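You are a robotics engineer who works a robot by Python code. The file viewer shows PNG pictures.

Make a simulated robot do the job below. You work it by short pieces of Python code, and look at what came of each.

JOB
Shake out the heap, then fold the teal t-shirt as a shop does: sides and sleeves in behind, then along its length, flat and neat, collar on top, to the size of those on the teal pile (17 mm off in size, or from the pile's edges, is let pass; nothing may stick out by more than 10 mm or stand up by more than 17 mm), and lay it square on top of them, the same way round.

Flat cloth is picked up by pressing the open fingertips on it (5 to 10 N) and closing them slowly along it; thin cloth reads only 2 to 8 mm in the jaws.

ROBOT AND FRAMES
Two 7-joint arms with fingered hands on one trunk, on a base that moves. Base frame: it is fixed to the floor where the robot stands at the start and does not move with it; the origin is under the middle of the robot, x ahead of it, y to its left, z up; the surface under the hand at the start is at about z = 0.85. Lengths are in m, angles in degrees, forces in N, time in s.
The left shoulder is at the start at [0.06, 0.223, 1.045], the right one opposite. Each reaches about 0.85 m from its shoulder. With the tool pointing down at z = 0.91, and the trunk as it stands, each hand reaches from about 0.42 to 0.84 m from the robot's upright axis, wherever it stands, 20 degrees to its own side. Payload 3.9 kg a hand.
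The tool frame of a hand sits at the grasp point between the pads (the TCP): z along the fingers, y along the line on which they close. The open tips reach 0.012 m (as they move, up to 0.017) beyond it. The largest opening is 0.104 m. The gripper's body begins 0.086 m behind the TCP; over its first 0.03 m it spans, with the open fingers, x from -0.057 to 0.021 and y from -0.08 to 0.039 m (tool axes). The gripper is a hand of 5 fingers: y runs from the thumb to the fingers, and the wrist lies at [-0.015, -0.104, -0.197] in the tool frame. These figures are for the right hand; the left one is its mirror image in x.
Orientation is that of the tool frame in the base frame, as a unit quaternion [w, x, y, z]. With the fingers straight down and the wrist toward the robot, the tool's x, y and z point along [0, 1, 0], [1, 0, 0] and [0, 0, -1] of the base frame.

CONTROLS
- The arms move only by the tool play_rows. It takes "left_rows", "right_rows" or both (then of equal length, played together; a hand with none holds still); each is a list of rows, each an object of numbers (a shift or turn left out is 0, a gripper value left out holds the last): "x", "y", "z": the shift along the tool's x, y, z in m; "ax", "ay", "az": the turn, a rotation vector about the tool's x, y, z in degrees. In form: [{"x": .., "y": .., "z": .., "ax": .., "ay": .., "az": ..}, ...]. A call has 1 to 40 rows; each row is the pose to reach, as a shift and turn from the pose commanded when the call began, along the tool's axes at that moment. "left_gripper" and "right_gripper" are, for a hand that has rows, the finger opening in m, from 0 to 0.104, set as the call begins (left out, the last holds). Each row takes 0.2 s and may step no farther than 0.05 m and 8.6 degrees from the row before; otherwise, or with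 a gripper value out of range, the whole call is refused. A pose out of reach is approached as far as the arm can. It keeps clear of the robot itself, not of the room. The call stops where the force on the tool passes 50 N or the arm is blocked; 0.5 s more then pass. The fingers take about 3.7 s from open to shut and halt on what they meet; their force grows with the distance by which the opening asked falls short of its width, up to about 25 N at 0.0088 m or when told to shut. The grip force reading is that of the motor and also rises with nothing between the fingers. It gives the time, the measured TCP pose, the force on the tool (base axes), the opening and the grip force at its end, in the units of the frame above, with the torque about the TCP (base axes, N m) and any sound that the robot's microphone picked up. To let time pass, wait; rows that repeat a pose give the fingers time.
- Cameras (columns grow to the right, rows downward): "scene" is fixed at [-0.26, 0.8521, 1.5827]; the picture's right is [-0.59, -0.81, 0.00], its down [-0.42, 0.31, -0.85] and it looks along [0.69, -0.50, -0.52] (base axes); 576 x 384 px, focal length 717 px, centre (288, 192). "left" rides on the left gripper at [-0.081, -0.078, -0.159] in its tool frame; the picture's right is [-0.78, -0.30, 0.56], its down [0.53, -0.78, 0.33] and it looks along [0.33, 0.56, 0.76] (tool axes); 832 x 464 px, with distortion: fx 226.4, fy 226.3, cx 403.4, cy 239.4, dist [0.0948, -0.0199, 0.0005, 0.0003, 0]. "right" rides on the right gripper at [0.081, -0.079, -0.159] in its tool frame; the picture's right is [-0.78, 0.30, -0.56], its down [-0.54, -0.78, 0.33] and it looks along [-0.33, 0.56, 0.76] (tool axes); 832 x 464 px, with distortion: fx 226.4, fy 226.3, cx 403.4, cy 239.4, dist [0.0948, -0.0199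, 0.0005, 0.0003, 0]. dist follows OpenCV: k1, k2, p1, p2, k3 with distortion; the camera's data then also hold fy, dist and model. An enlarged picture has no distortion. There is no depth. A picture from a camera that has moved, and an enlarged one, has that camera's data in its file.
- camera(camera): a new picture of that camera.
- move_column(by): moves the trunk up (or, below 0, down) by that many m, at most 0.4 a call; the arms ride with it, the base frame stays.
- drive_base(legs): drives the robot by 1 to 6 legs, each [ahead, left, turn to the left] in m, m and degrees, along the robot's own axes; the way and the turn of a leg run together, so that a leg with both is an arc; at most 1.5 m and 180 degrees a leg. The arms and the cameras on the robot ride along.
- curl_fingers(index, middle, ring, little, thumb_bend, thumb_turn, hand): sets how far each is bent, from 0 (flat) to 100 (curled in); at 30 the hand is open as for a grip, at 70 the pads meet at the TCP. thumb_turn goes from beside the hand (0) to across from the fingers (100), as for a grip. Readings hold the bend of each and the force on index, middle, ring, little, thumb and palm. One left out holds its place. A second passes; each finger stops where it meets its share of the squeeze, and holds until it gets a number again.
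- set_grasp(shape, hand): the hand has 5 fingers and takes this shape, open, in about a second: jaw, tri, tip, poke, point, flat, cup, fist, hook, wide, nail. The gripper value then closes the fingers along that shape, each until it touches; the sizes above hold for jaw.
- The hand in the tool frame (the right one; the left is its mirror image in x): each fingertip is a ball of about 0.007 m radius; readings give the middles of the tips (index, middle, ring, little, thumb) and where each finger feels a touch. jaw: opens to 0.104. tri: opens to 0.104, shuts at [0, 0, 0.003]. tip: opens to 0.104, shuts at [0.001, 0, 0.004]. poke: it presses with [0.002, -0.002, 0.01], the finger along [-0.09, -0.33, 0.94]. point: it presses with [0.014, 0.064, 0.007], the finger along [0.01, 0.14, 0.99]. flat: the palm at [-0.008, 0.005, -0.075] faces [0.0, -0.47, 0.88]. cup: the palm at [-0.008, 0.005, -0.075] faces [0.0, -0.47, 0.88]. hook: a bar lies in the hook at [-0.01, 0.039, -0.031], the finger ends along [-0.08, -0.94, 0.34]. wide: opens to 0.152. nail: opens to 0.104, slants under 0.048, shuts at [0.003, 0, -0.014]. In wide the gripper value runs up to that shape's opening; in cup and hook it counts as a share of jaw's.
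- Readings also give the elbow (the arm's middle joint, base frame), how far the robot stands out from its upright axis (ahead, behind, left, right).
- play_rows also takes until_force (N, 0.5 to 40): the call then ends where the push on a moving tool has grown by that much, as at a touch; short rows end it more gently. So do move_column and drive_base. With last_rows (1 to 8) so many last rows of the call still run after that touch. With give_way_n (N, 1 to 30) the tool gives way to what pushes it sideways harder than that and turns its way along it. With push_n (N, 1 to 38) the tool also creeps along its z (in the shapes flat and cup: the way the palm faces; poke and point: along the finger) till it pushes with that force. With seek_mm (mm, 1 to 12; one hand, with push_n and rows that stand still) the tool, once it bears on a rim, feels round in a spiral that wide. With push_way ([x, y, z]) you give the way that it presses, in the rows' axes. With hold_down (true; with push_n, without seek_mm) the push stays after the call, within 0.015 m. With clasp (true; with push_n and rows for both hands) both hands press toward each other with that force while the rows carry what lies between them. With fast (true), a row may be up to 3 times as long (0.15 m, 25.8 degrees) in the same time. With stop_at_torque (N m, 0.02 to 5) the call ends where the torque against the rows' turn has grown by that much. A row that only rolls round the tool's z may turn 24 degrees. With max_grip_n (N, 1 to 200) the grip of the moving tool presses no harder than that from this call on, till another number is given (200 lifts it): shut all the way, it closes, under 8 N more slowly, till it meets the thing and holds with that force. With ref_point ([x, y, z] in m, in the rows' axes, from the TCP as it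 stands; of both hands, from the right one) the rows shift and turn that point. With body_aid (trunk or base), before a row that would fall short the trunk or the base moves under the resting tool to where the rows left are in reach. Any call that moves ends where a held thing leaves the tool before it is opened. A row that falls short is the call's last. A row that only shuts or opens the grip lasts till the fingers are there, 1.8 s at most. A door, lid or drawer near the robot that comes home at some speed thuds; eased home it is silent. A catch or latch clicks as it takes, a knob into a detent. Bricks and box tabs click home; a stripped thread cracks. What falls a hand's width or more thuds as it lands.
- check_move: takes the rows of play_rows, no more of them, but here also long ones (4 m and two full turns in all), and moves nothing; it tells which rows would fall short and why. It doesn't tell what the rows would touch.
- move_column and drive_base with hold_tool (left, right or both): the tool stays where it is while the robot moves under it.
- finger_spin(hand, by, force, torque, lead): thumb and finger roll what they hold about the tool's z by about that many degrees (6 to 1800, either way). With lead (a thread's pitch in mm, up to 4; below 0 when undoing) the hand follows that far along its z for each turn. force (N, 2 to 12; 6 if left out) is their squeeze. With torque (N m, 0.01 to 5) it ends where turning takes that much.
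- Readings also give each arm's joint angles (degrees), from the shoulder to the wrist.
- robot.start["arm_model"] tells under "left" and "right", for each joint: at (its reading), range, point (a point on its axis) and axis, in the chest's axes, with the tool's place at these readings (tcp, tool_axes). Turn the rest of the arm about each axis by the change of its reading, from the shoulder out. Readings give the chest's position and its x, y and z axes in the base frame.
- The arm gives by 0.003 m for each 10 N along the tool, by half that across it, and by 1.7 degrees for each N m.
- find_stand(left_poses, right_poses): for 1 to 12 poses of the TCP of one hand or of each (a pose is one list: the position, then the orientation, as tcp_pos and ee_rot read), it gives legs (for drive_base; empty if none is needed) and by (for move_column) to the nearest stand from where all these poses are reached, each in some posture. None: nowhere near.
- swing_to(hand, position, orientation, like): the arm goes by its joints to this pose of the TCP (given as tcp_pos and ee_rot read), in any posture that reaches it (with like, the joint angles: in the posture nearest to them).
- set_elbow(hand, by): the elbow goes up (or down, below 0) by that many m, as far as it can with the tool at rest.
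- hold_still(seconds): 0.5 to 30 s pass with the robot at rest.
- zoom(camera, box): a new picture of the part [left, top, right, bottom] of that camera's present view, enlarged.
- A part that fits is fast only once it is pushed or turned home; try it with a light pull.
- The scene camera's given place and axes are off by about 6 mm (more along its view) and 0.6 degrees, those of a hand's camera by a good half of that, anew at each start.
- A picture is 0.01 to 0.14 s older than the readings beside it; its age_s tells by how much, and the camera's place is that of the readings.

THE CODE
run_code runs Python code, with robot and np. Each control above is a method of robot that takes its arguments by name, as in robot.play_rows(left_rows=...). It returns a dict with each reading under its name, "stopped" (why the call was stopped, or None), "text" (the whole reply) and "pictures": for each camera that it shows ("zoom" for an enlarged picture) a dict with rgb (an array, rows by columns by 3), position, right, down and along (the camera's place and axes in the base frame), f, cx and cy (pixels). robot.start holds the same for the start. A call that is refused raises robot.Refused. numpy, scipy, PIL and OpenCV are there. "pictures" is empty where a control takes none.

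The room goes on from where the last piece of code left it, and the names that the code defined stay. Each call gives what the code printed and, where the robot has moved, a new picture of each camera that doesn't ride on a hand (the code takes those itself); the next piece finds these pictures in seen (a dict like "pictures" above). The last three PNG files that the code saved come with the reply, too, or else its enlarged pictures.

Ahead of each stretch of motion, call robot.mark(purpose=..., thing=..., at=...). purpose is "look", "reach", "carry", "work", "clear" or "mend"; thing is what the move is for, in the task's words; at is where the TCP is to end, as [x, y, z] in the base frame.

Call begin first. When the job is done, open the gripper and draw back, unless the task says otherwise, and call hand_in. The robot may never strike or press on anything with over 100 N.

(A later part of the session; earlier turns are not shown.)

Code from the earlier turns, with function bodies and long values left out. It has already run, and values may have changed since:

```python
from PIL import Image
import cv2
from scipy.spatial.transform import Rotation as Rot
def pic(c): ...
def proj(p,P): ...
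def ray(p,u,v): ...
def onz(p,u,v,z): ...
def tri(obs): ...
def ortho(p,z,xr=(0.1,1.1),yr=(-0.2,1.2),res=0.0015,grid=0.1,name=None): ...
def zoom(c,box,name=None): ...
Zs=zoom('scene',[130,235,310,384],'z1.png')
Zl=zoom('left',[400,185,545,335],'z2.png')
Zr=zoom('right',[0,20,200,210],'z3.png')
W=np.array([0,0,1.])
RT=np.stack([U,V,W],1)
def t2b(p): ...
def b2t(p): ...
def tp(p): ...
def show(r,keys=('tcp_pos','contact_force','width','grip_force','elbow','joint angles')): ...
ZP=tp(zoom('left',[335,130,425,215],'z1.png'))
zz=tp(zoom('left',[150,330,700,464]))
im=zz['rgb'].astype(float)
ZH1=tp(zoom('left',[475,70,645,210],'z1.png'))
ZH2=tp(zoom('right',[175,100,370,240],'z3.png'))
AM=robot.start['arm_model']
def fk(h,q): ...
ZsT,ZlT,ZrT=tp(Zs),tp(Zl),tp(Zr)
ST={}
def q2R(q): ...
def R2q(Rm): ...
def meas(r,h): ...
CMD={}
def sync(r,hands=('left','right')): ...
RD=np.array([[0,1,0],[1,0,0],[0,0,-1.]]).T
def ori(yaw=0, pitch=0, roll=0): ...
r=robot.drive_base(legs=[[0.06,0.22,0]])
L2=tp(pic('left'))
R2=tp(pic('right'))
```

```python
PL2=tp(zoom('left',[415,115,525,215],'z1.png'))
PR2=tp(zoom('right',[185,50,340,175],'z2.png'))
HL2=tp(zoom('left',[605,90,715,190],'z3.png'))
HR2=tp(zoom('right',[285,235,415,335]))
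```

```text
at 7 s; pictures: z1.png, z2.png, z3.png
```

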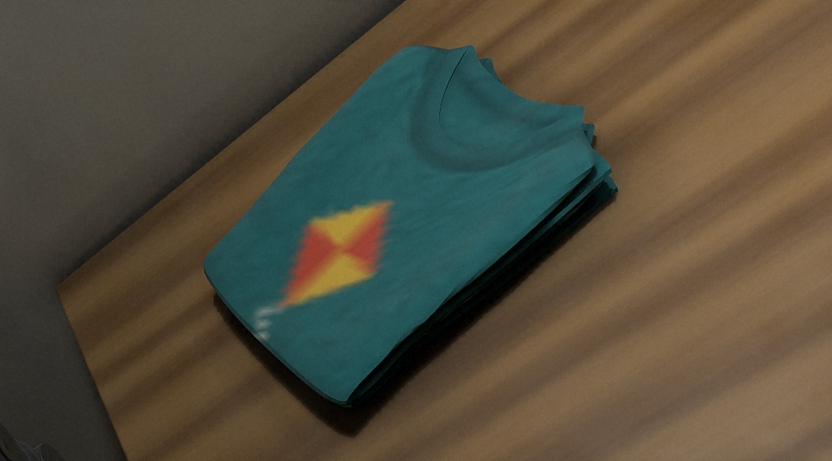

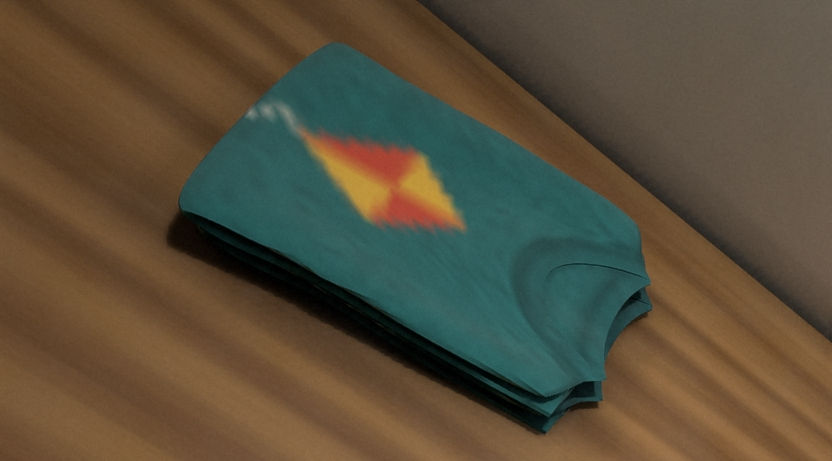

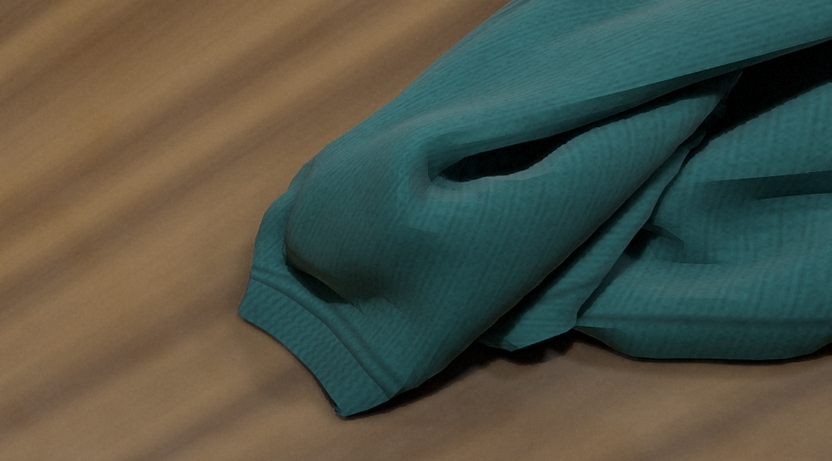

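```python
F={'kite top':[(PL2,392,202),(PR2,466,232),(ZP,398,227)],'kite c':[(PL2,339,247),(PR2,395,187),(ZP,346,279)],
'neck far':[(PL2,471,45),(PR2,650,283),(ZP,501,47)],'neck near':[(PL2,583,107),(PR2,604,379),(ZP,581,122)],
'sh near':[(PL2,594,165),(PR2,545,397),(ZP,578,192)],'fold near':[(PL2,347,402),(PR2,181,208)],'fold far':[(PL2,205,264),(PR2,336,43),(ZP,228,290)],
'table corner':[(PL2,57,288),(ZP,123,310)],'bottom sh near':[(PL2,617,192),(PR2,545,433),(ZP,622,221)]}
for k,v in F.items():
    X,e=tri(v); print(k,X,np.round(e,4))
print('neck near',tri([(HL2,342,416),(ZlT,330,424),(ZH1,232,430),(ZH2,137,146)]))
print('neck far',tri([(HL2,239,313),(ZlT,272,345),(ZH1,187,355)]))
ortho(PL2,0.888,xr=(0.26,0.56),yr=(0.52,0.86),res=0.0006,grid=0.05,name='o1.png')
ortho(PR2,0.888,xr=(0.26,0.56),yr=(0.52,0.86),res=0.0006,grid=0.05,name='o2.png');
```

```text
kite top [0.4255 0.669  0.8771] [0.0012 0.0051 0.0051]
kite c [0.4207 0.7107 0.877 ] [0.0005 0.0045 0.0048]
neck far [0.4996 0.5741 0.8707] [0.0002 0.0042 0.0044]
neck near [0.397  0.5546 0.8747] [0.0012 0.0039 0.0038]
sh near [0.3548 0.5722 0.8765] [0.0011 0.0037 0.0037]
fold near [0.3207 0.7573 0.8708] [0.0019 0.0019]
fold far [0.4857 0.7908 0.8777] [0.0018 0.0046 0.0047]
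table corner [0.5957 0.9091 0.8503] [0.0004 0.0004]
bottom sh near [0.3554 0.5652 0.8434] [0.0015 0.0042 0.0043]
neck near (array([0.1272, 0.4519, 0.8466]), [0.0011813613361430064, 0.0032048077268043334, 0.0015108322943123125, 0.003403057375946672])
neck far (array([0.1909, 0.4465, 0.8498]), [0.000968244806984756, 0.0007549953212208739, 0.001057270043247427])
at 7 s; pictures: o1.png, o2.png
```

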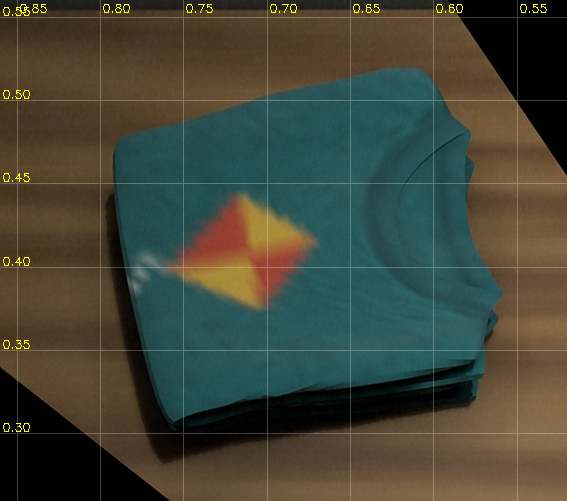

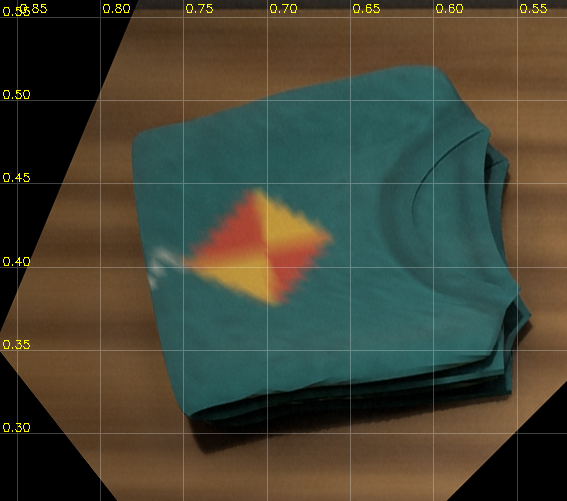

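```python
from scipy.spatial.transform import Slerp
def rows_of(h,poses):
    p0,R0_=CMD[h]; out=[]
    for p,Rm in poses:
        d=R0_.T@(np.asarray(p)-p0); a=Rot.from_matrix(R0_.T@Rm).as_rotvec(degrees=True)
        out.append(dict(x=float(d[0]),y=float(d[1]),z=float(d[2]),ax=float(a[0]),ay=float(a[1]),az=float(a[2])))
    return out
def dense(h,wps,smooth=True):
    P=[CMD[h][0]]+[np.asarray(w[0],float) for w in wps]; Rs=[CMD[h][1]]
    for w in wps: Rs.append(w[1] if w[1] is not None else Rs[-1])
    return np.array(P),Rs
def plan(paths,step=0.035,astep=6.5,n=None,ease=True):
    # paths: hand -> list of (pos,R); same number of waypoints for both hands
    D={h:dense(h,w) for h,w in paths.items()}
    m=len(next(iter(paths.values())))
    seg=np.zeros(m)
    for h,(P,Rs) in D.items():
        for i in range(m):
            a=np.degrees(Rot.from_matrix(Rs[i].T@Rs[i+1]).magnitude())
            seg[i]=max(seg[i],np.linalg.norm(P[i+1]-P[i])/step,a/astep,1e-3)
    S=np.r_[0,np.cumsum(seg)]
    if n is None: n=int(np.ceil(S[-1]))+(2 if ease and S[-1]>2 else 0)
    n=max(n,1)
    w=np.ones(n)
    if ease and n>=4: w[0]=w[-1]=0.35; w[1]=w[-2]=0.75
    s=np.minimum(np.cumsum(w)/w.sum()*S[-1],S[-1])
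    out={}
    for h,(P,Rs) in D.items():
        sl=Slerp(S,Rot.from_matrix(np.array(Rs)))
        out[h]=[(np.array([np.interp(t,S,P[:,k]) for k in range(3)]),sl(t).as_matrix()) for t in s]
    return out
def chk(pl):
    r=robot.check_move(**{h+'_rows':rows_of(h,p) for h,p in pl.items()}); return r['text']
def play(pl,grip=None,quiet=False,**kw):
    n=len(next(iter(pl.values())))
    for i in range(0,n,40):
        a={h+'_rows':rows_of(h,p[i:i+40]) for h,p in pl.items()}
        if grip and i==0:
            for h,g in grip.items(): a[h+'_gripper']=g
        r=robot.play_rows(**a,**kw); ST['r']=r
        for h,p in pl.items():
            tgt=p[i:i+40][-1]; mp=meas(r,h)
            if r['stopped'] or kw.get('push_n') or kw.get('until_force') or np.linalg.norm(mp[0]-tgt[0])>0.008:
                CMD[h]=mp
                if not quiet: print(h,'off target by',(mp[0]-tgt[0]).round(4))
            else: CMD[h]=(np.array(tgt[0]),tgt[1])
        if r['stopped']: break
    if not quiet: show(r)
    return r
def mark(purpose,thing,at): robot.mark(purpose=purpose,thing=thing,at=[float(x) for x in t2b(at)])
def snap(*cs):
    out=[]
    for c in cs:
        p=tp(pic(c)); Image.fromarray(p['rgb']).save(c+'.png'); out.append(p)
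    return out
pl=plan({'left':[((0.10,0.52,1.06),ori(0)),((0.14,0.436,0.93),ori(0))],'right':[((0.08,0.10,1.18),ori(15)),((0.09,0.06,1.15),ori(20))]})
print(len(pl['left']),chk(pl))
```

```text
17 left hand would fall short: row 16, 17 (row 16: joint 1, 2 at its end (1 is at the shoulder); short by 0.018 m and 0.0 degrees; another posture of the arm reaches the last pose; with body_aid the robot looks for a place from which the rows are in reach)
left fingertips at the last pose, as now bent (base frame): [[0.471, 0.557, 0.928], [0.466, 0.573, 0.927], [0.461, 0.589, 0.931], [0.453, 0.602, 0.95], [0.36, 0.521, 0.929]]
right fingertips at the last pose, as now bent (base frame): [[0.541, 0.215, 1.148], [0.553, 0.203, 1.147], [0.564, 0.19, 1.151], [0.572, 0.178, 1.17], [0.457, 0.135, 1.149]]
at 7 s; pictures: scene
```

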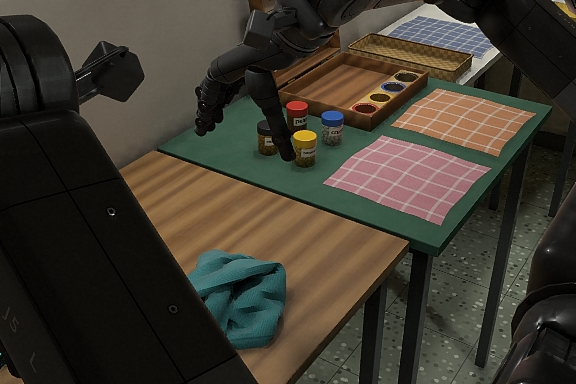

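```python
from scipy.optimize import least_squares
def chest(r=None):
    r=r or ST['r']; return b2t(r['chest position']), RT.T@np.array(r['chest axes']).T
def fkT(h,q,ch=None):
    c,C=ch or chest(); p,Rm,pts=fk(h,q); return c+C@p, C@Rm, c+pts@C.T
RNG=np.array(AM['left']['range'])
def ik(h,p,Rm,q0,ch=None,wq=0.0003,qref=None):
    qref=np.array(q0 if qref is None else qref,float)
    def f(q):
        a,b,_=fkT(h,q,ch); return np.r_[(a-p)*10,Rot.from_matrix(b.T@Rm).as_rotvec(),wq*(q-qref)]
    s=least_squares(f,np.clip(q0,RNG[:,0]+3.1,RNG[:,1]-3.1),bounds=(RNG[:,0]+3,RNG[:,1]-3),x_scale=30,max_nfev=60)
    e=f(s.x); return s.x,np.linalg.norm(e[:3])/10,np.degrees(np.linalg.norm(e[3:6]))
rng=np.random.default_rng(0)
def sols(h,p,Rm,N=25,ch=None):
    out=[]
    for i in range(N):
        q0=rng.uniform(RNG[:,0]*0.8,RNG[:,1]*0.8)
        q,e,a=ik(h,np.array(p),Rm,q0,ch,wq=0.00002)
        if e<0.002 and a<1: out.append(q)
    out.sort(key=lambda q:q[0])
    for q in out: print(q.round(0),'elbow',fkT(h,q,ch)[2][3].round(2),'margin',min((q-RNG[:,0]).min(),(RNG[:,1]-q).min()).round(0))
    return out
s=sols('left',(0.14,0.436,0.87),ori(0),N=30)
```

```text
[ 29.  -1. -19. 105.  -4. -95.  18.] elbow [-0.19  0.55  0.89] margin 20.0
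[ 36.  13. -33. 105.   9. -94.  35.] elbow [-0.16  0.62  0.91] margin 21.0
[ 41.  20. -42. 105.  16. -92.  44.] elbow [-0.15  0.66  0.94] margin 23.0
[  44.   23.  -46.  105. -161.   91. -132.] elbow [-0.14  0.67  0.95] margin 3.0
[ 44.  23. -47. 105.  19. -91.  48.] elbow [-0.14  0.67  0.95] margin 24.0
[ 51.  27. -56. 105.  25. -88.  56.] elbow [-0.12  0.69  0.98] margin 27.0
[ 53.  29. -59. 105.  27. -87.  58.] elbow [-0.12  0.7   0.99] margin 28.0
[ 63.  33. -72. 105.  33. -82.  67.] elbow [-0.1   0.72  1.04] margin 33.0
[  64.   33.  -74.  105. -146.   81. -112.] elbow [-0.1   0.72  1.04] margin 18.0
[  72.   34.  -84.  105. -143.   77. -106.] elbow [-0.09  0.73  1.08] margin 21.0
[  94.   32. -112.  105. -134.   63.  -90.] elbow [-0.07  0.72  1.18] margin 30.0
[  97.   31. -116.  105.   47.  -61.   92.] elbow [-0.06  0.71  1.19] margin 31.0
[ 109.   24. -132.  105.   51.  -51.  103.] elbow [-0.06  0.68  1.25] margin 15.0
[ 111.   22. -135.  105.   51.  -49.  105.] elbow [-0.06  0.67  1.26] margin 12.0
at 7 s; pictures: none, as the robot has not moved
```

```python
print('right at table'); s=sols('right',(0.2,0.2,0.87),ori(0),N=24)
print('right high'); s=sols('right',(0.15,0.2,1.3),ori(0,50),N=24)
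print('left high'); s=sols('left',(0.15,0.45,1.36),ori(0,50),N=24)
```

```text
right at table
[ 35. -20.   8.  92. -19. -85.  -8.] elbow [-0.17  0.22  0.92] margin 3.0
[ 35. -20.   8.  92. -19. -85.  -8.] elbow [-0.17  0.22  0.92] margin 3.0
[ 37.   4. -17.  92.   3. -89.  17.] elbow [-0.15  0.1   0.91] margin 26.0
[ 37.   5. -18.  92.   4. -89.  18.] elbow [-0.15  0.09  0.92] margin 26.0
[ 52.  26. -50.  92.  27. -81.  45.] elbow [-0.11 -0.02  0.99] margin 34.0
[ 59.  30. -60.  92.  32. -78.  52.] elbow [-0.1  -0.04  1.02] margin 37.0
[ 61.  31. -64.  92.  34. -76.  54.] elbow [-0.1  -0.04  1.03] margin 39.0
[ 62.  32. -65.  92.  35. -75.  55.] elbow [-0.1  -0.05  1.04] margin 40.0
[ 66.  33. -71.  92.  37. -73.  58.] elbow [-0.09 -0.05  1.05] margin 42.0
[  66.   33.  -71.   92. -143.   73. -122.] elbow [-0.09 -0.05  1.05] margin 21.0
[ 74.  35. -83.  92.  42. -68.  64.] elbow [-0.08 -0.06  1.09] margin 47.0
[  86.   35. -100.   92.   48.  -61.   72.] elbow [-0.07 -0.06  1.14] margin 47.0
[  90.   34. -106.   92.   50.  -58.   75.] elbow [-0.07 -0.05  1.16] margin 41.0
[  91.   33. -107.   92.   50.  -57.   76.] elbow [-0.07 -0.05  1.16] margin 40.0
[  94.   33. -111.   92. -128.   55. -102.] elbow [-0.07 -0.05  1.17] margin 36.0
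[  96.   32. -115.   92. -127.   53. -100.] elbow [-0.06 -0.04  1.18] margin 32.0
[ 100.   30. -121.   92. -125.   50.  -97.] elbow [-0.06 -0.04  1.2 ] margin 26.0
[ 109.   23. -136.   92.   58.  -41.   92.] elbow [-0.06 -0.    1.25] margin 11.0
right high
[-47. 136.  79. 122.  37. -75.  88.] elbow [-0.16 -0.1   1.33] margin 11.0
[-33. 139.  63. 122.  40. -68.  98.] elbow [-0.19 -0.09  1.38] margin 8.0
[-23. 144.  51. 122.  41. -62. 106.] elbow [-0.22 -0.07  1.41] margin 3.0
[ 65. -17.  -4. 122. -17. -97.  -6.] elbow [-0.07  0.21  1.04] margin 6.0
[ 66.  -7. -10. 122. -11. -99.   5.] elbow [-0.05  0.16  1.05] margin 16.0
[  66.   -6.  -11.  122.  -10. -100.    6.] elbow [-0.05  0.15  1.05] margin 15.0
[  67.   -3.  -13.  122.   -8. -100.   10.] elbow [-0.05  0.13  1.05] margin 15.0
[  68.    3.  -16.  122.   -4. -101.   16.] elbow [-0.05  0.1   1.06] margin 14.0
[  75.   19.  -29.  122.    9. -100.   35.] elbow [-0.05  0.02  1.1 ] margin 15.0
[ 80.  26. -37. 122.  15. -98.  44.] elbow [-0.06 -0.02  1.13] margin 17.0
[ 85.  32. -44. 122.  19. -96.  51.] elbow [-0.07 -0.05  1.15] margin 19.0
[ 90.  36. -50. 122.  23. -94.  57.] elbow [-0.08 -0.07  1.18] margin 21.0
[ 92.  37. -53. 122.  24. -93.  59.] elbow [-0.08 -0.07  1.19] margin 22.0
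[ 94.  38. -55. 122.  25. -92.  61.] elbow [-0.08 -0.08  1.19] margin 22.0
[  94.   38.  -55.  122. -155.   92. -119.] elbow [-0.08 -0.08  1.19] margin 9.0
[ 94.  38. -55. 122.  25. -92.  61.] elbow [-0.08 -0.08  1.19] margin 22.0
[ 98.  40. -60. 122.  27. -90.  65.] elbow [-0.09 -0.08  1.21] margin 22.0
[ 99.  40. -61. 122.  27. -90.  65.] elbow [-0.09 -0.09  1.21] margin 22.0
[107.  43. -70. 122.  30. -87.  71.] elbow [-0.11 -0.1   1.24] margin 22.0
[112.  44. -77. 122.  32. -84.  75.] elbow [-0.12 -0.1   1.26] margin 22.0
[ 139.   43. -108.  122. -142.   72.  -87.] elbow [-0.18 -0.1   1.35] margin 22.0
left high
[-33. 143.  71. 113.  49. -69.  89.] elbow [-0.19  0.74  1.39] margin 4.0
[-29. 144.  67. 113.  50. -66.  91.] elbow [-0.2   0.74  1.4 ] margin 3.0
[ -29.  144.   67.  113. -130.   66.  -89.] elbow [-0.2   0.74  1.4 ] margin 3.0
[ -29.  144.   67.  113. -130.   66.  -89.] elbow [-0.2   0.74  1.4 ] margin 3.0
[ 76. -20.  -3. 113. -20. -99.  -5.] elbow [-0.05  0.45  1.1 ] margin 3.0
[  77.  -10.  -10.  113.  -12. -102.    6.] elbow [-0.04  0.5   1.11] margin 13.0
[  78.   -4.  -15.  113.   -7. -103.   12.] elbow [-0.03  0.53  1.11] margin 12.0
[  92.   23.  -40.  113.   20. -100.   45.] elbow [-0.05  0.67  1.19] margin 15.0
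[  92.   23.  -40.  113.   20. -100.   45.] elbow [-0.05  0.67  1.19] margin 15.0
[ 94.  24. -42. 113.  21. -99.  47.] elbow [-0.05  0.68  1.19] margin 16.0
[ 96.  26. -45. 113.  23. -98.  50.] elbow [-0.06  0.69  1.2 ] margin 17.0
[ 96.  26. -45. 113.  24. -98.  50.] elbow [-0.06  0.69  1.21] margin 17.0
[ 96.  27. -46. 113.  24. -98.  51.] elbow [-0.06  0.69  1.21] margin 17.0
[100.  30. -51. 113.  27. -96.  55.] elbow [-0.07  0.71  1.22] margin 19.0
[101.  30. -52. 113.  28. -95.  55.] elbow [-0.07  0.71  1.23] margin 20.0
[ 101.   30.  -52.  113. -152.   95. -124.] elbow [-0.07  0.71  1.23] margin 12.0
[107.  34. -60. 113.  32. -92.  62.] elbow [-0.08  0.73  1.25] margin 23.0
[ 124.   39.  -81.  113. -139.   82. -105.] elbow [-0.13  0.75  1.32] margin 25.0
at 7 s; pictures: none, as the robot has not moved
```

```python
def bestm(h,p,Rm,flip,ch=None):
    best=(-99,None)
    for base in ([45,20,-45,100,20,-88,45],[65,33,-72,100,35,-78,62],[90,34,-105,100,47,-62,80],[110,40,-75,110,32,-84,75]):
        q0=np.array(base,float)
        if flip: q0[4]-=180;q0[5]*=-1;q0[6]-=180
        q,e,a=ik(h,np.array(p),Rm,q0,ch,wq=0.00002)
        if e<0.002 and a<1 and (q[5]>0)==flip:
            m=min((q-RNG[:,0]).min(),(RNG[:,1]-q).min())
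            if m>best[0]: best=(round(m),q.round(0))
    return best
for p,o in [((0.2,0.2,0.87),(0,0,0)),((0.35,0.2,0.87),(60,0,0)),((0.35,0.3,0.87),(90,0,0)),((0.2,0.1,0.87),(-45,0,0)),((0.15,0.35,1.25),(60,60,0)),((0.15,0.35,1.25),(0,0,60)),((0.15,0.35,1.25),(0,40,50)),((0.4,0.2,0.88),(0,40,0)),((0.1,0.2,0.88),(0,-20,0))]:
    print(p,o,bestm('right',p,ori(*o),False),bestm('right',p,ori(*o),True))
```

```text
(0.2, 0.2, 0.87) (0, 0, 0) (49, array([ 78.,  35., -89.,  92.,  44., -66.,  67.])) (34, array([  90.,   34., -105.,   92., -130.,   59., -105.]))
(0.35, 0.2, 0.87) (60, 0, 0) (-99, None) (-99, None)
(0.35, 0.3, 0.87) (90, 0, 0) (-99, None) (-99, None)
(0.2, 0.1, 0.87) (-45, 0, 0) (33, array([  90.,   35., -106.,   88.,   52.,  -82.,  107.])) (33, array([  90.,   35., -105.,   88., -128.,   82.,  -73.]))
(0.15, 0.35, 1.25) (60, 60, 0) (39, array([ 70.,  33., -43., 105.,  77., -30.,   1.])) (18, array([ 102.,   45.,  -87.,  105., -146.,    2., -115.]))
(0.15, 0.35, 1.25) (0, 0, 60) (44, array([101.,  38., -72., 100.,  81., -48.,  92.])) (44, array([101.,  38., -72., 100., -99.,  48., -88.]))
(0.15, 0.35, 1.25) (0, 40, 50) (28, array([ 86.,  39., -63., 116.,  31., -45.,  92.])) (18, array([  71.,   30.,  -44.,  116., -146.,   54., -106.]))
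(0.4, 0.2, 0.88) (0, 40, 0) (40, array([ 71.,  17., -89.,  50., -15., -34., 101.])) (-99, None)
(0.1, 0.2, 0.88) (0, -20, 0) (44, array([  92.,   37., -102.,  100.,   71.,  -71.,   68.])) (44, array([  92.,   37., -102.,  100., -109.,   71., -112.]))
at 7 s; pictures: none, as the robot has not moved
```

```python
def swing(h,p,Rm,like):
    q,e,a=ik(h,np.array(p,float),Rm,np.array(like,float),wq=0.00005); print('like',q.round(0),round(e,4),round(a,1))
    r=robot.swing_to(hand=h,position=[float(x) for x in t2b(p)],orientation=R2q(RT@Rm),like=[float(x) for x in q])
    sync(r,[h]); show(r); return r
mark('reach','teal t-shirt',(0.13,0.12,1.2))
r=swing('right',(0.13,0.12,1.2),ori(45,50),[70,42,-55,110,60,-50,20])
mark('reach','collar of the teal t-shirt',(0.14,0.45,1.0))
r=swing('left',(0.135,0.455,0.99),ori(0),[78,33,-75,110,35,-85,70])
L3,R3=snap('left','right')
```

```text
like [ 49.  65. -21. 113.  99. -36. -12.] 0.0 0.0
t 12.7 stopped None base [-0.0295, 0.2667, 20.7] [-0.373  0.334]
  left tcpT [-0.0065  0.7888  1.2571] F [ 0.1 -0.1  0. ] w 0.1038 g 0.1 elbT [-0.36  0.86  1.3 ] [15.6, 111.7, 20.6, 97.4, 109.2, -83.1, 14.5]
  right tcpT [0.13   0.1204 1.1997] F [-0.2 -0.2 -0.4] w 0.1038 g 0.0 elbT [-0.27 -0.1   1.41] [-13.5, 139.5, -2.7, 113.3, 85.1, 41.5, 37.2]
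like [ 79.  37. -71. 110.  49. -89.  66.] 0.0 0.0
t 16.6 stopped None base [-0.0295, 0.2667, 20.7] [-0.373  0.334]
  left tcpT [0.1352 0.455  0.9899] F [ 0.1 -0.1  0.1] w 0.1038 g 0.0 elbT [-0.09  0.74  1.11] [77.6, 36.6, -68.7, 110.3, 48.5, -91.2, 65.3]
  right tcpT [0.1315 0.1183 1.1995] F [ 0.1 -0.8 -0.4] w 0.1038 g 0.1 elbT [-0.27 -0.1   1.41] [-13.3, 139.5, -2.7, 113.2, 84.8, 41.5, 37.5]
at 17 s; pictures: scene, left.png, right.png
```

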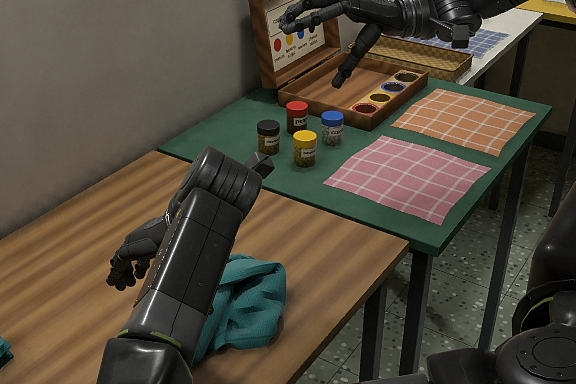

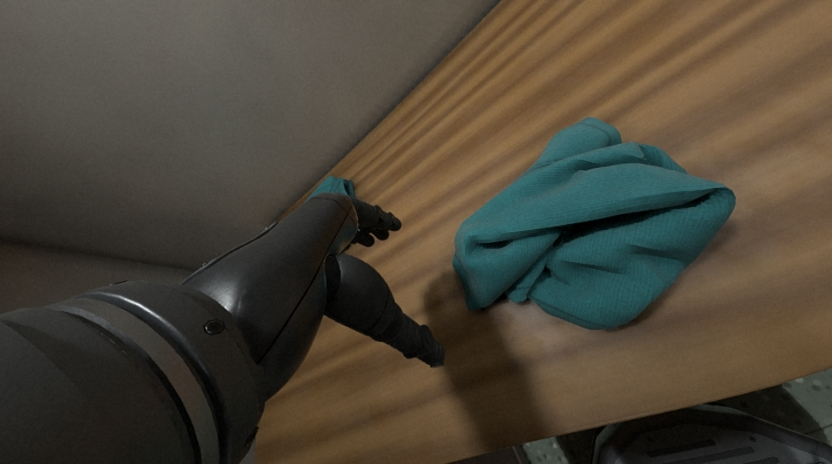

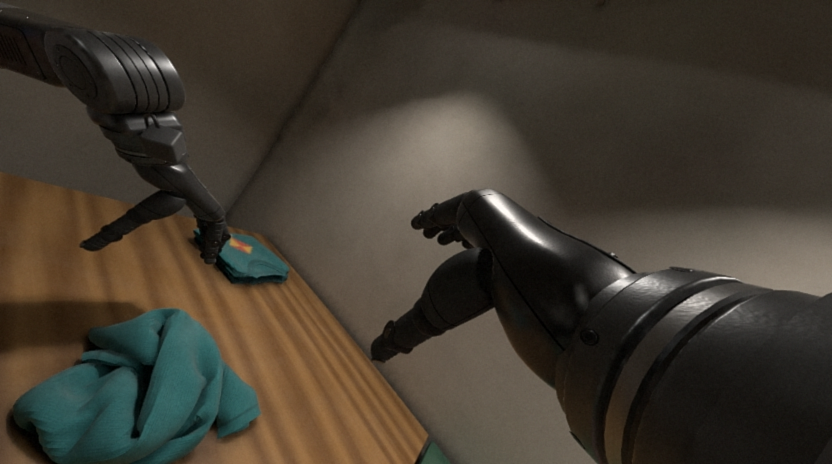

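```python
z=tp(zoom('left',[430,230,550,330],'z1.png'))
ortho(z,0.853,xr=(0.08,0.26),yr=(0.34,0.52),res=0.0003,grid=0.02,name='o1.png')
z2=tp(zoom('right',[0,290,280,464],'z2.png'))
```

```text
at 17 s; pictures: z1.png, o1.png, z2.png
```

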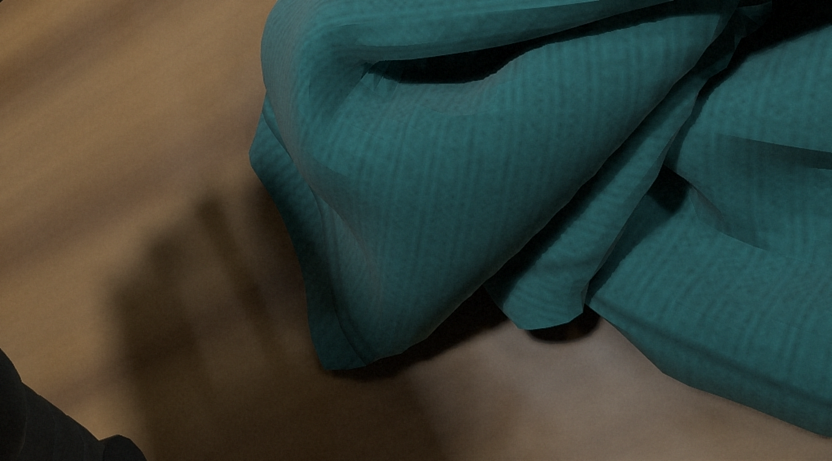

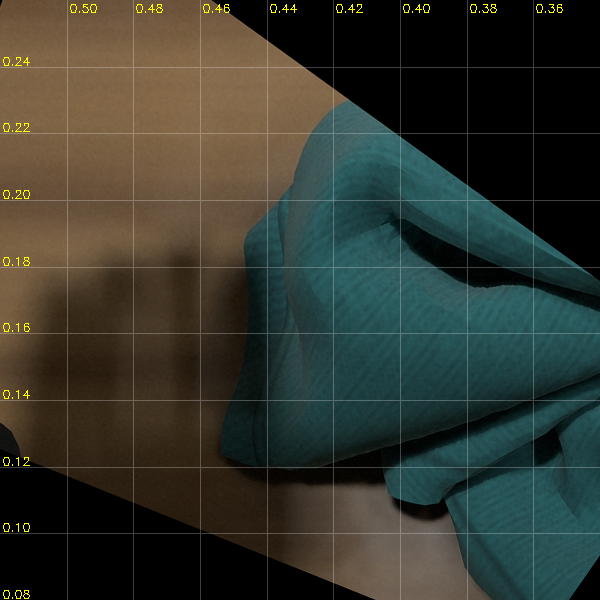

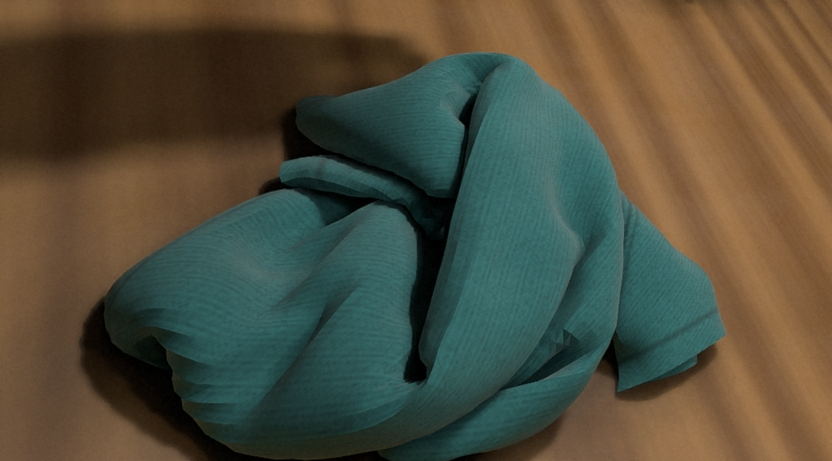

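```python
mark('reach','collar of the teal t-shirt',(0.142,0.432,0.865))
pl=plan({'left':[((0.141,0.44,0.93),ori(0)),((0.142,0.432,0.882),ori(0))]},step=0.016)
r=play(pl,grip={'left':0.052}); print(r['left_fingertips'])
pl=plan({'left':[((0.142,0.432,0.853),ori(0))]},n=8,ease=False)
r=play(pl,until_force=5); print(r['left_fingertips'],r['left_finger forces'])
L3,R3=snap('left','right')
```

```text
t 18.7 stopped None base [-0.0295, 0.2667, 20.7] [-0.373  0.334]
  left tcpT [0.1421 0.4325 0.8816] F [ 0.1 -0.1  0.2] w 0.051 g 0.1 elbT [-0.09  0.72  1.06] [67.5, 33.3, -75.7, 105.2, 35.6, -81.2, 68.9]
  right tcpT [0.1316 0.1182 1.1994] F [ 0.3 -0.9 -0.5] w 0.1038 g 0.0 elbT [-0.27 -0.1   1.41] [-13.5, 139.5, -2.7, 113.2, 84.9, 41.5, 37.4]
[[-0.0063, 0.033, 0.0037], [0.0108, 0.0337, 0.0043], [0.0274, 0.0344, 0.0004], [0.0418, 0.0353, -0.0116], [0.0, -0.0326, 0.004]]
left off target by [0.0006 0.0001 0.0097]
t 20.8 stopped stopped in row 8 (left hand): the force on the tool changed by as much as was asked; the commanded pose now lies on the row's line, as far along as the tool got base [-0.0295, 0.2667, 20.7] [-0.373  0.334]
  left tcpT [0.1426 0.4321 0.8627] F [-0.2 -0.   1.2] w 0.0516 g 0.1 elbT [-0.1   0.72  1.05] [65.4, 33.0, -76.3, 104.0, 33.3, -79.3, 69.2]
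  right tcpT [0.1315 0.1182 1.1993] F [ 0.5 -0.3 -0.4] w 0.1038 g 0.0 elbT [-0.27 -0.1   1.41] [-13.5, 139.5, -2.7, 113.2, 84.9, 41.5, 37.4]
[[-0.0063, 0.033, 0.0037], [0.0108, 0.0337, 0.0043], [0.0274, 0.0344, 0.0004], [0.0418, 0.0353, -0.0116], [0.0001, -0.0344, 0.0033]] [0.0, 0.0, 0.1, 0.1, 0.0, 0.0]
at 21 s; pictures: scene, left.png, right.png
```

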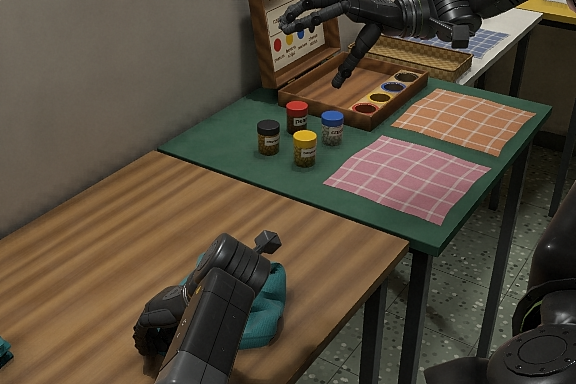

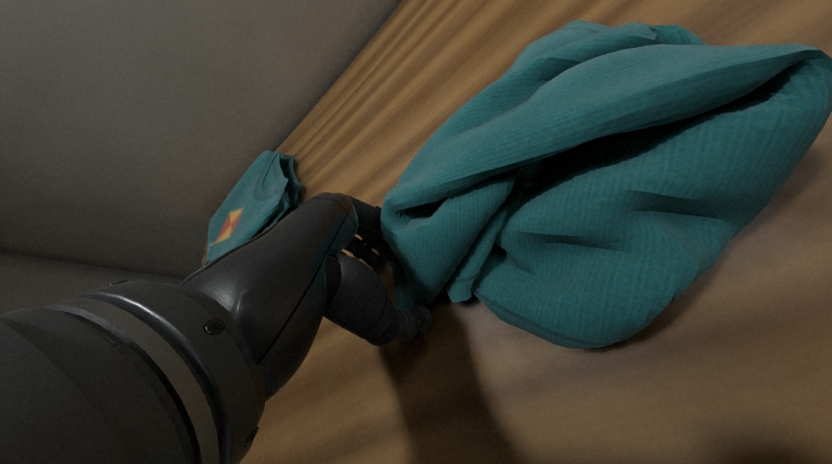

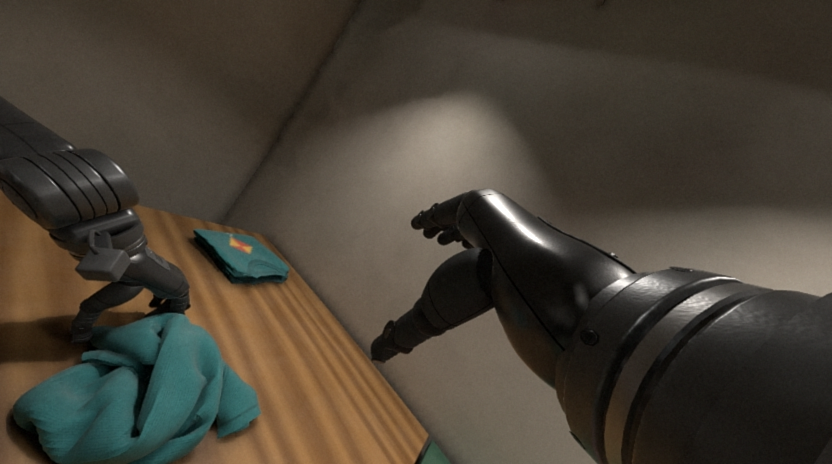

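```python
def still(hs,n): return {h:[CMD[h]]*n for h in hs}
mark('work','collar of the teal t-shirt',(0.142,0.432,0.862))
r=play(still(['left'],3),push_n=7)
r=play(still(['left'],11),grip={'left':0.0},push_n=7); print(r['left_fingertips'],r['left_finger forces']); print(r['text'][-300:])
L3,R3=snap('left','right')
z=tp(zoom('left',[340,210,500,350],'z1.png'))
```

```text
left off target by [-0.0001 -0.0001 -0.0006]
t 21.5 stopped None base [-0.0295, 0.2667, 20.7] [-0.373  0.334]
  left tcpT [0.1425 0.432  0.8621] F [-0.5  1.   7. ] w 0.0519 g 0.1 elbT [-0.1   0.72  1.05] [65.2, 33.0, -76.3, 104.0, 32.8, -79.1, 69.4]
  right tcpT [0.1306 0.1183 1.1999] F [ 0.4 -0.6 -0.3] w 0.1038 g 0.0 elbT [-0.27 -0.1   1.41] [-13.5, 139.5, -2.7, 113.2, 84.9, 41.5, 37.4]
left off target by [0.0004 0.0003 0.001 ]
t 26.3 stopped None base [-0.0295, 0.2667, 20.7] [-0.373  0.334]
  left tcpT [0.1429 0.4323 0.8631] F [0.3 0.7 7. ] w 0.0 g 25.0 elbT [-0.1   0.72  1.05] [65.3, 32.9, -76.2, 103.9, 33.1, -79.3, 69.2]
  right tcpT [0.1307 0.1182 1.1998] F [ 0.4 -0.6 -0.1] w 0.1038 g 0.0 elbT [-0.27 -0.1   1.41] [-13.5, 139.5, -2.7, 113.2, 84.9, 41.5, 37.4]
[[-0.0071, 0.0041, 0.0047], [0.0096, 0.0021, 0.0052], [0.0277, -0.0001, 0.0007], [0.0429, 0.0021, -0.0125], [0.0002, -0.0114, 0.0044]] [0.0, 0.0, 0.0, 0.0, 0.1, 0.1]
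about the tool's z of: [200.0, -120.0]
trunk travel left (down, up): [-0.289, 0.103]
robot x, y, heading: [-0.0295, 0.2667, 20.7]
stands out: [0.56, 0.37, 0.45, 0.51]
chest position: [-0.0469, 0.2593, 1.174]
chest axes: [[0.9337, 0.3559, -0.0399], [-0.3561, 0.9344, 0.0007], [0.0375, 0.0136, 0.9992]]
at 26 s; pictures: scene, left.png, right.png, z1.png
```

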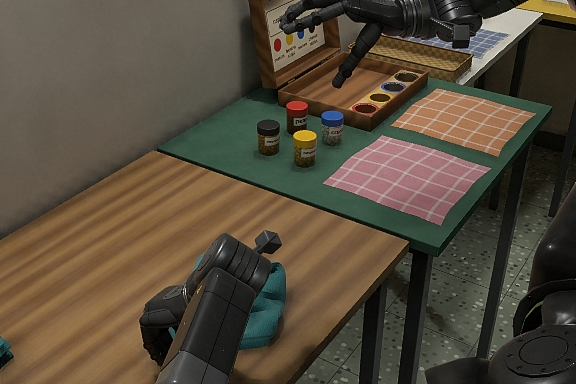

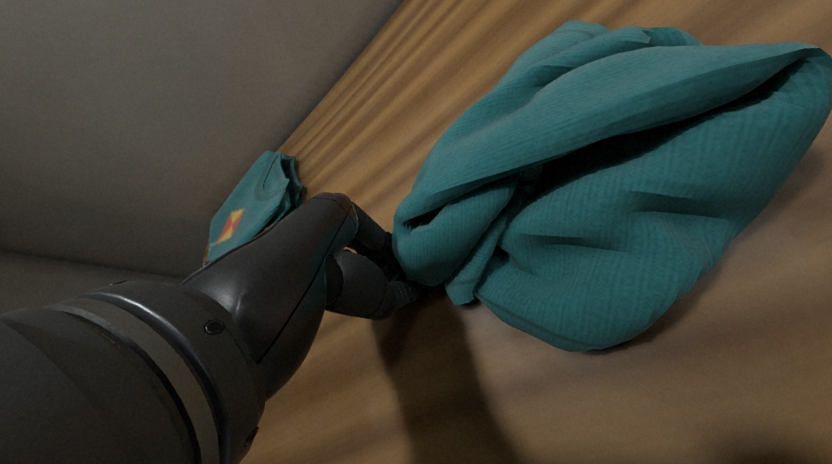

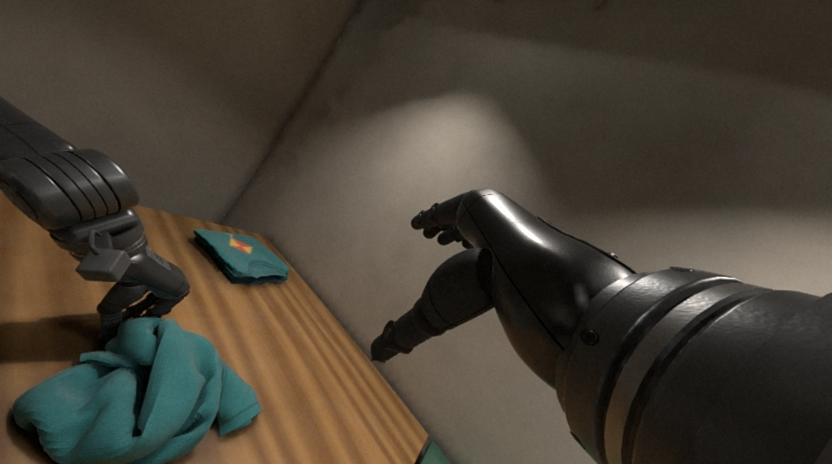

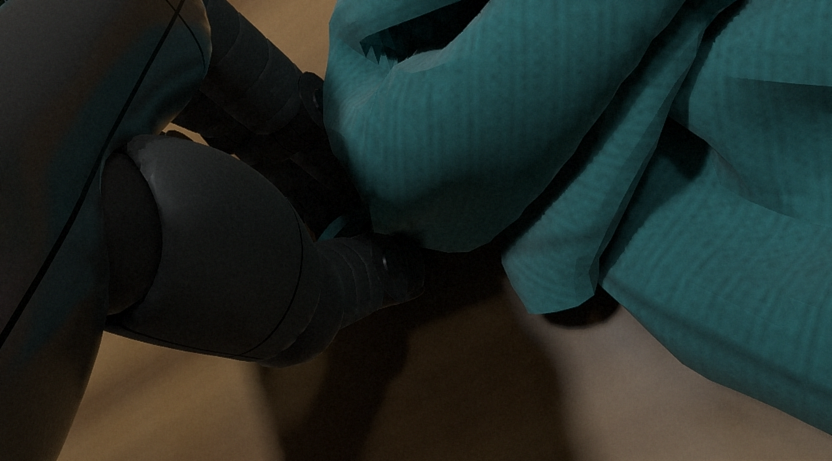

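```python
mark('work','teal t-shirt',(0.16,0.42,1.02))
pl=plan({'left':[((0.143,0.432,0.90),ori(0)),((0.16,0.42,1.02),ori(0,10))]},step=0.02)
r=play(pl)
L3,R3=snap('left','right')
```

```text
t 28.7 stopped None base [-0.0295, 0.2667, 20.7] [-0.373  0.334]
  left tcpT [0.1599 0.4199 1.0165] F [-0.2 -0.2 -0.4] w 0.0 g 24.6 elbT [-0.07  0.71  1.11] [78.5, 31.1, -69.2, 109.7, 38.3, -91.0, 68.1]
  right tcpT [0.1316 0.1181 1.1994] F [ 0.3 -0.6 -0.4] w 0.1038 g 0.0 elbT [-0.27 -0.1   1.41] [-13.5, 139.5, -2.7, 113.2, 84.9, 41.5, 37.4]
at 29 s; pictures: scene, left.png, right.png
```

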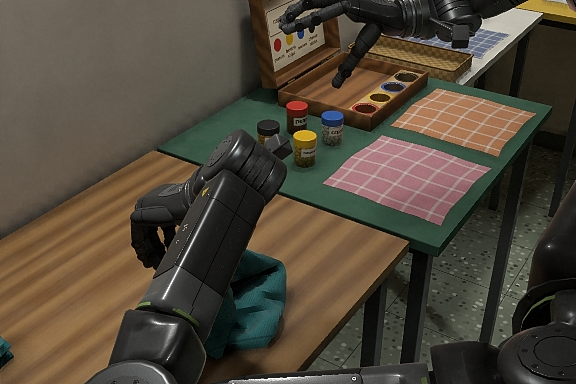

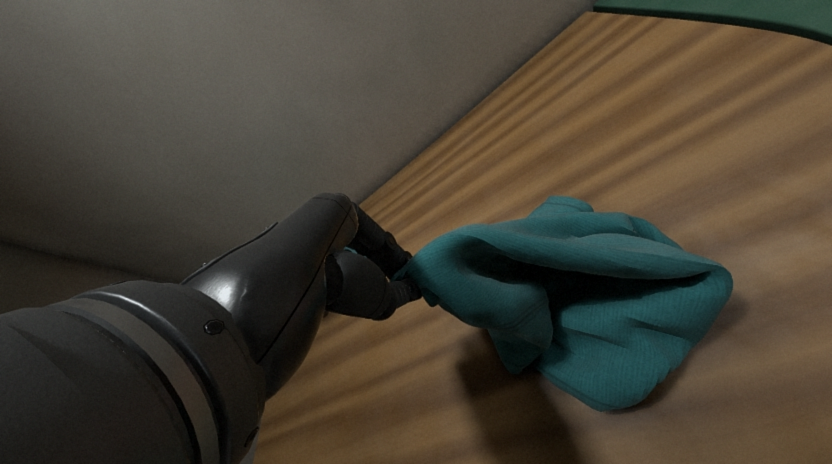

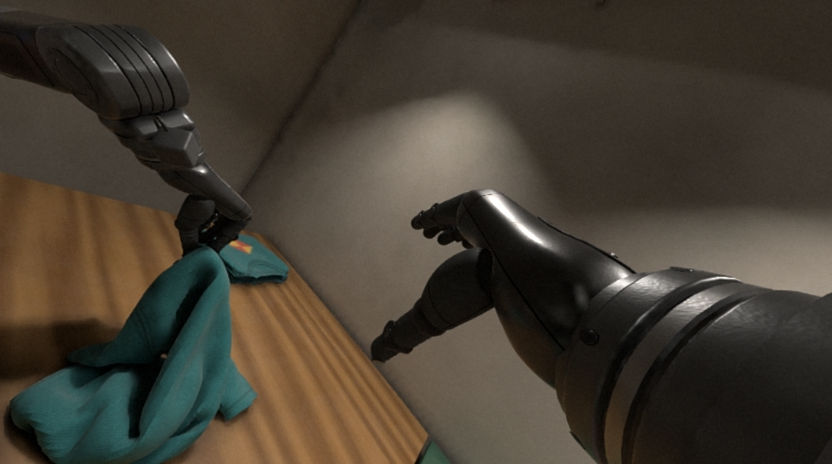

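```python
mark('work','teal t-shirt',(0.20,0.41,1.38))
pl=plan({'left':[((0.20,0.41,1.38),ori(-10,45))]},step=0.035)
print(chk(pl))
r=play(pl)
L3,R3=snap('left','right')
```

```text
every row is in reach
left fingertips at the last pose, as now bent (base frame): [[0.49, 0.536, 1.375], [0.486, 0.553, 1.374], [0.477, 0.568, 1.374], [0.467, 0.583, 1.386], [0.477, 0.541, 1.365]]
t 32.1 stopped None base [-0.0295, 0.2667, 20.7] [-0.373  0.334]
  left tcpT [0.2026 0.4107 1.3757] F [-1.4 -0.3 -1.5] w 0.0 g 24.7 elbT [-0.07  0.69  1.25] [105.5, 27.0, -55.6, 96.5, 39.2, -79.6, 49.5]
  right tcpT [0.1315 0.1181 1.1995] F [ 0.4 -0.5 -0.7] w 0.1038 g 0.1 elbT [-0.26 -0.1   1.41] [-13.6, 139.3, -2.6, 113.2, 84.8, 41.4, 37.3]
at 32 s; pictures: scene, left.png, right.png
```

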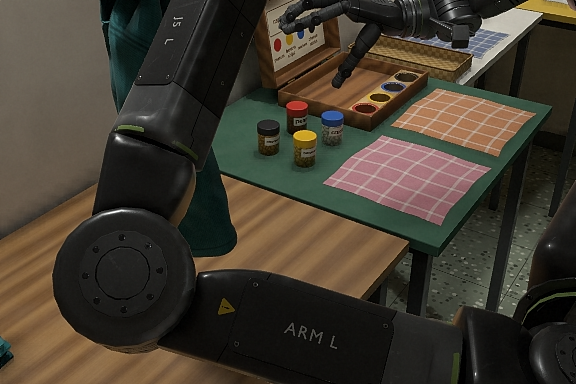

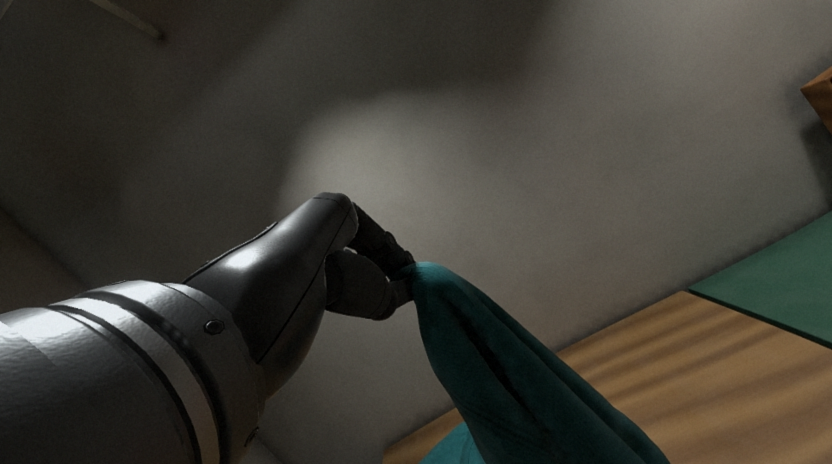

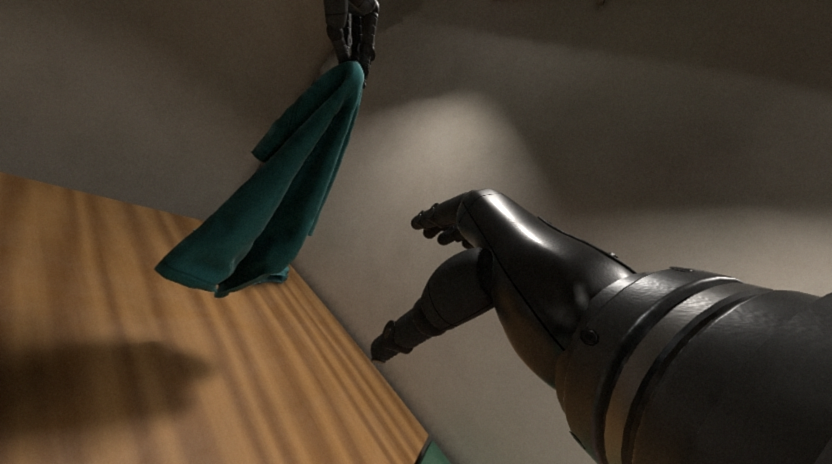

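```python
def bright(p,g=0.6): return np.clip((p['rgb']/255.)**g*255,0,255).astype(np.uint8)
def view(p,target,fov=50,size=(700,900),g=0.6,name=None):
    # re-project a picture to an upright virtual camera looking at target
    a=np.asarray(target,float)-p['position']; a/=np.linalg.norm(a)
    rr=np.cross(a,W); rr/=np.linalg.norm(rr); dn=np.cross(a,rr)
    w,h=size; f=h/2/np.tan(np.radians(fov/2))
    q=dict(position=p['position'],right=rr,down=dn,along=a,f=f,cx=w/2,cy=h/2)
    uu,vv=np.meshgrid(np.arange(w),np.arange(h))
    P=p['position']+a+((uu-w/2)/f)[...,None]*rr+((vv-h/2)/f)[...,None]*dn
    uv=np.nan_to_num(proj(p,P),nan=-10).astype(np.float32)
    q['rgb']=cv2.remap(bright(p,g),uv[...,0],uv[...,1],cv2.INTER_CUBIC)
    if name: Image.fromarray(q['rgb']).save(name)
    return q
def mosaic(c,boxes):
    return [tp(zoom(c,b)) for b in boxes]
def multiview(ps,target,name=None,**kw):
    out=None
    for p in ps:
        q=view(p,target,**kw)
        if out is None: out=q
        else:
            m=cv2.erode((q['rgb'].sum(-1)>0).astype(np.uint8),np.ones((5,5)))>0
            out['rgb'][m]=q['rgb'][m]
    if name: Image.fromarray(out['rgb']).save(name)
    return out
ps=[R3]+mosaic('right',[[220,40,400,140],[190,120,370,220],[140,205,330,310]])
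VR=multiview(ps,(0.2,0.4,1.15),name='v1.png',fov=75,size=(600,900))
zs=tp(zoom('scene',[60,0,300,270])); Image.fromarray(bright(zs)).save('z2.png')
zl=tp(zoom('left',[380,240,700,464])); Image.fromarray(bright(zl)).save('z3.png')
```

```text
at 35 s; pictures: v1.png, z2.png, z3.png
```

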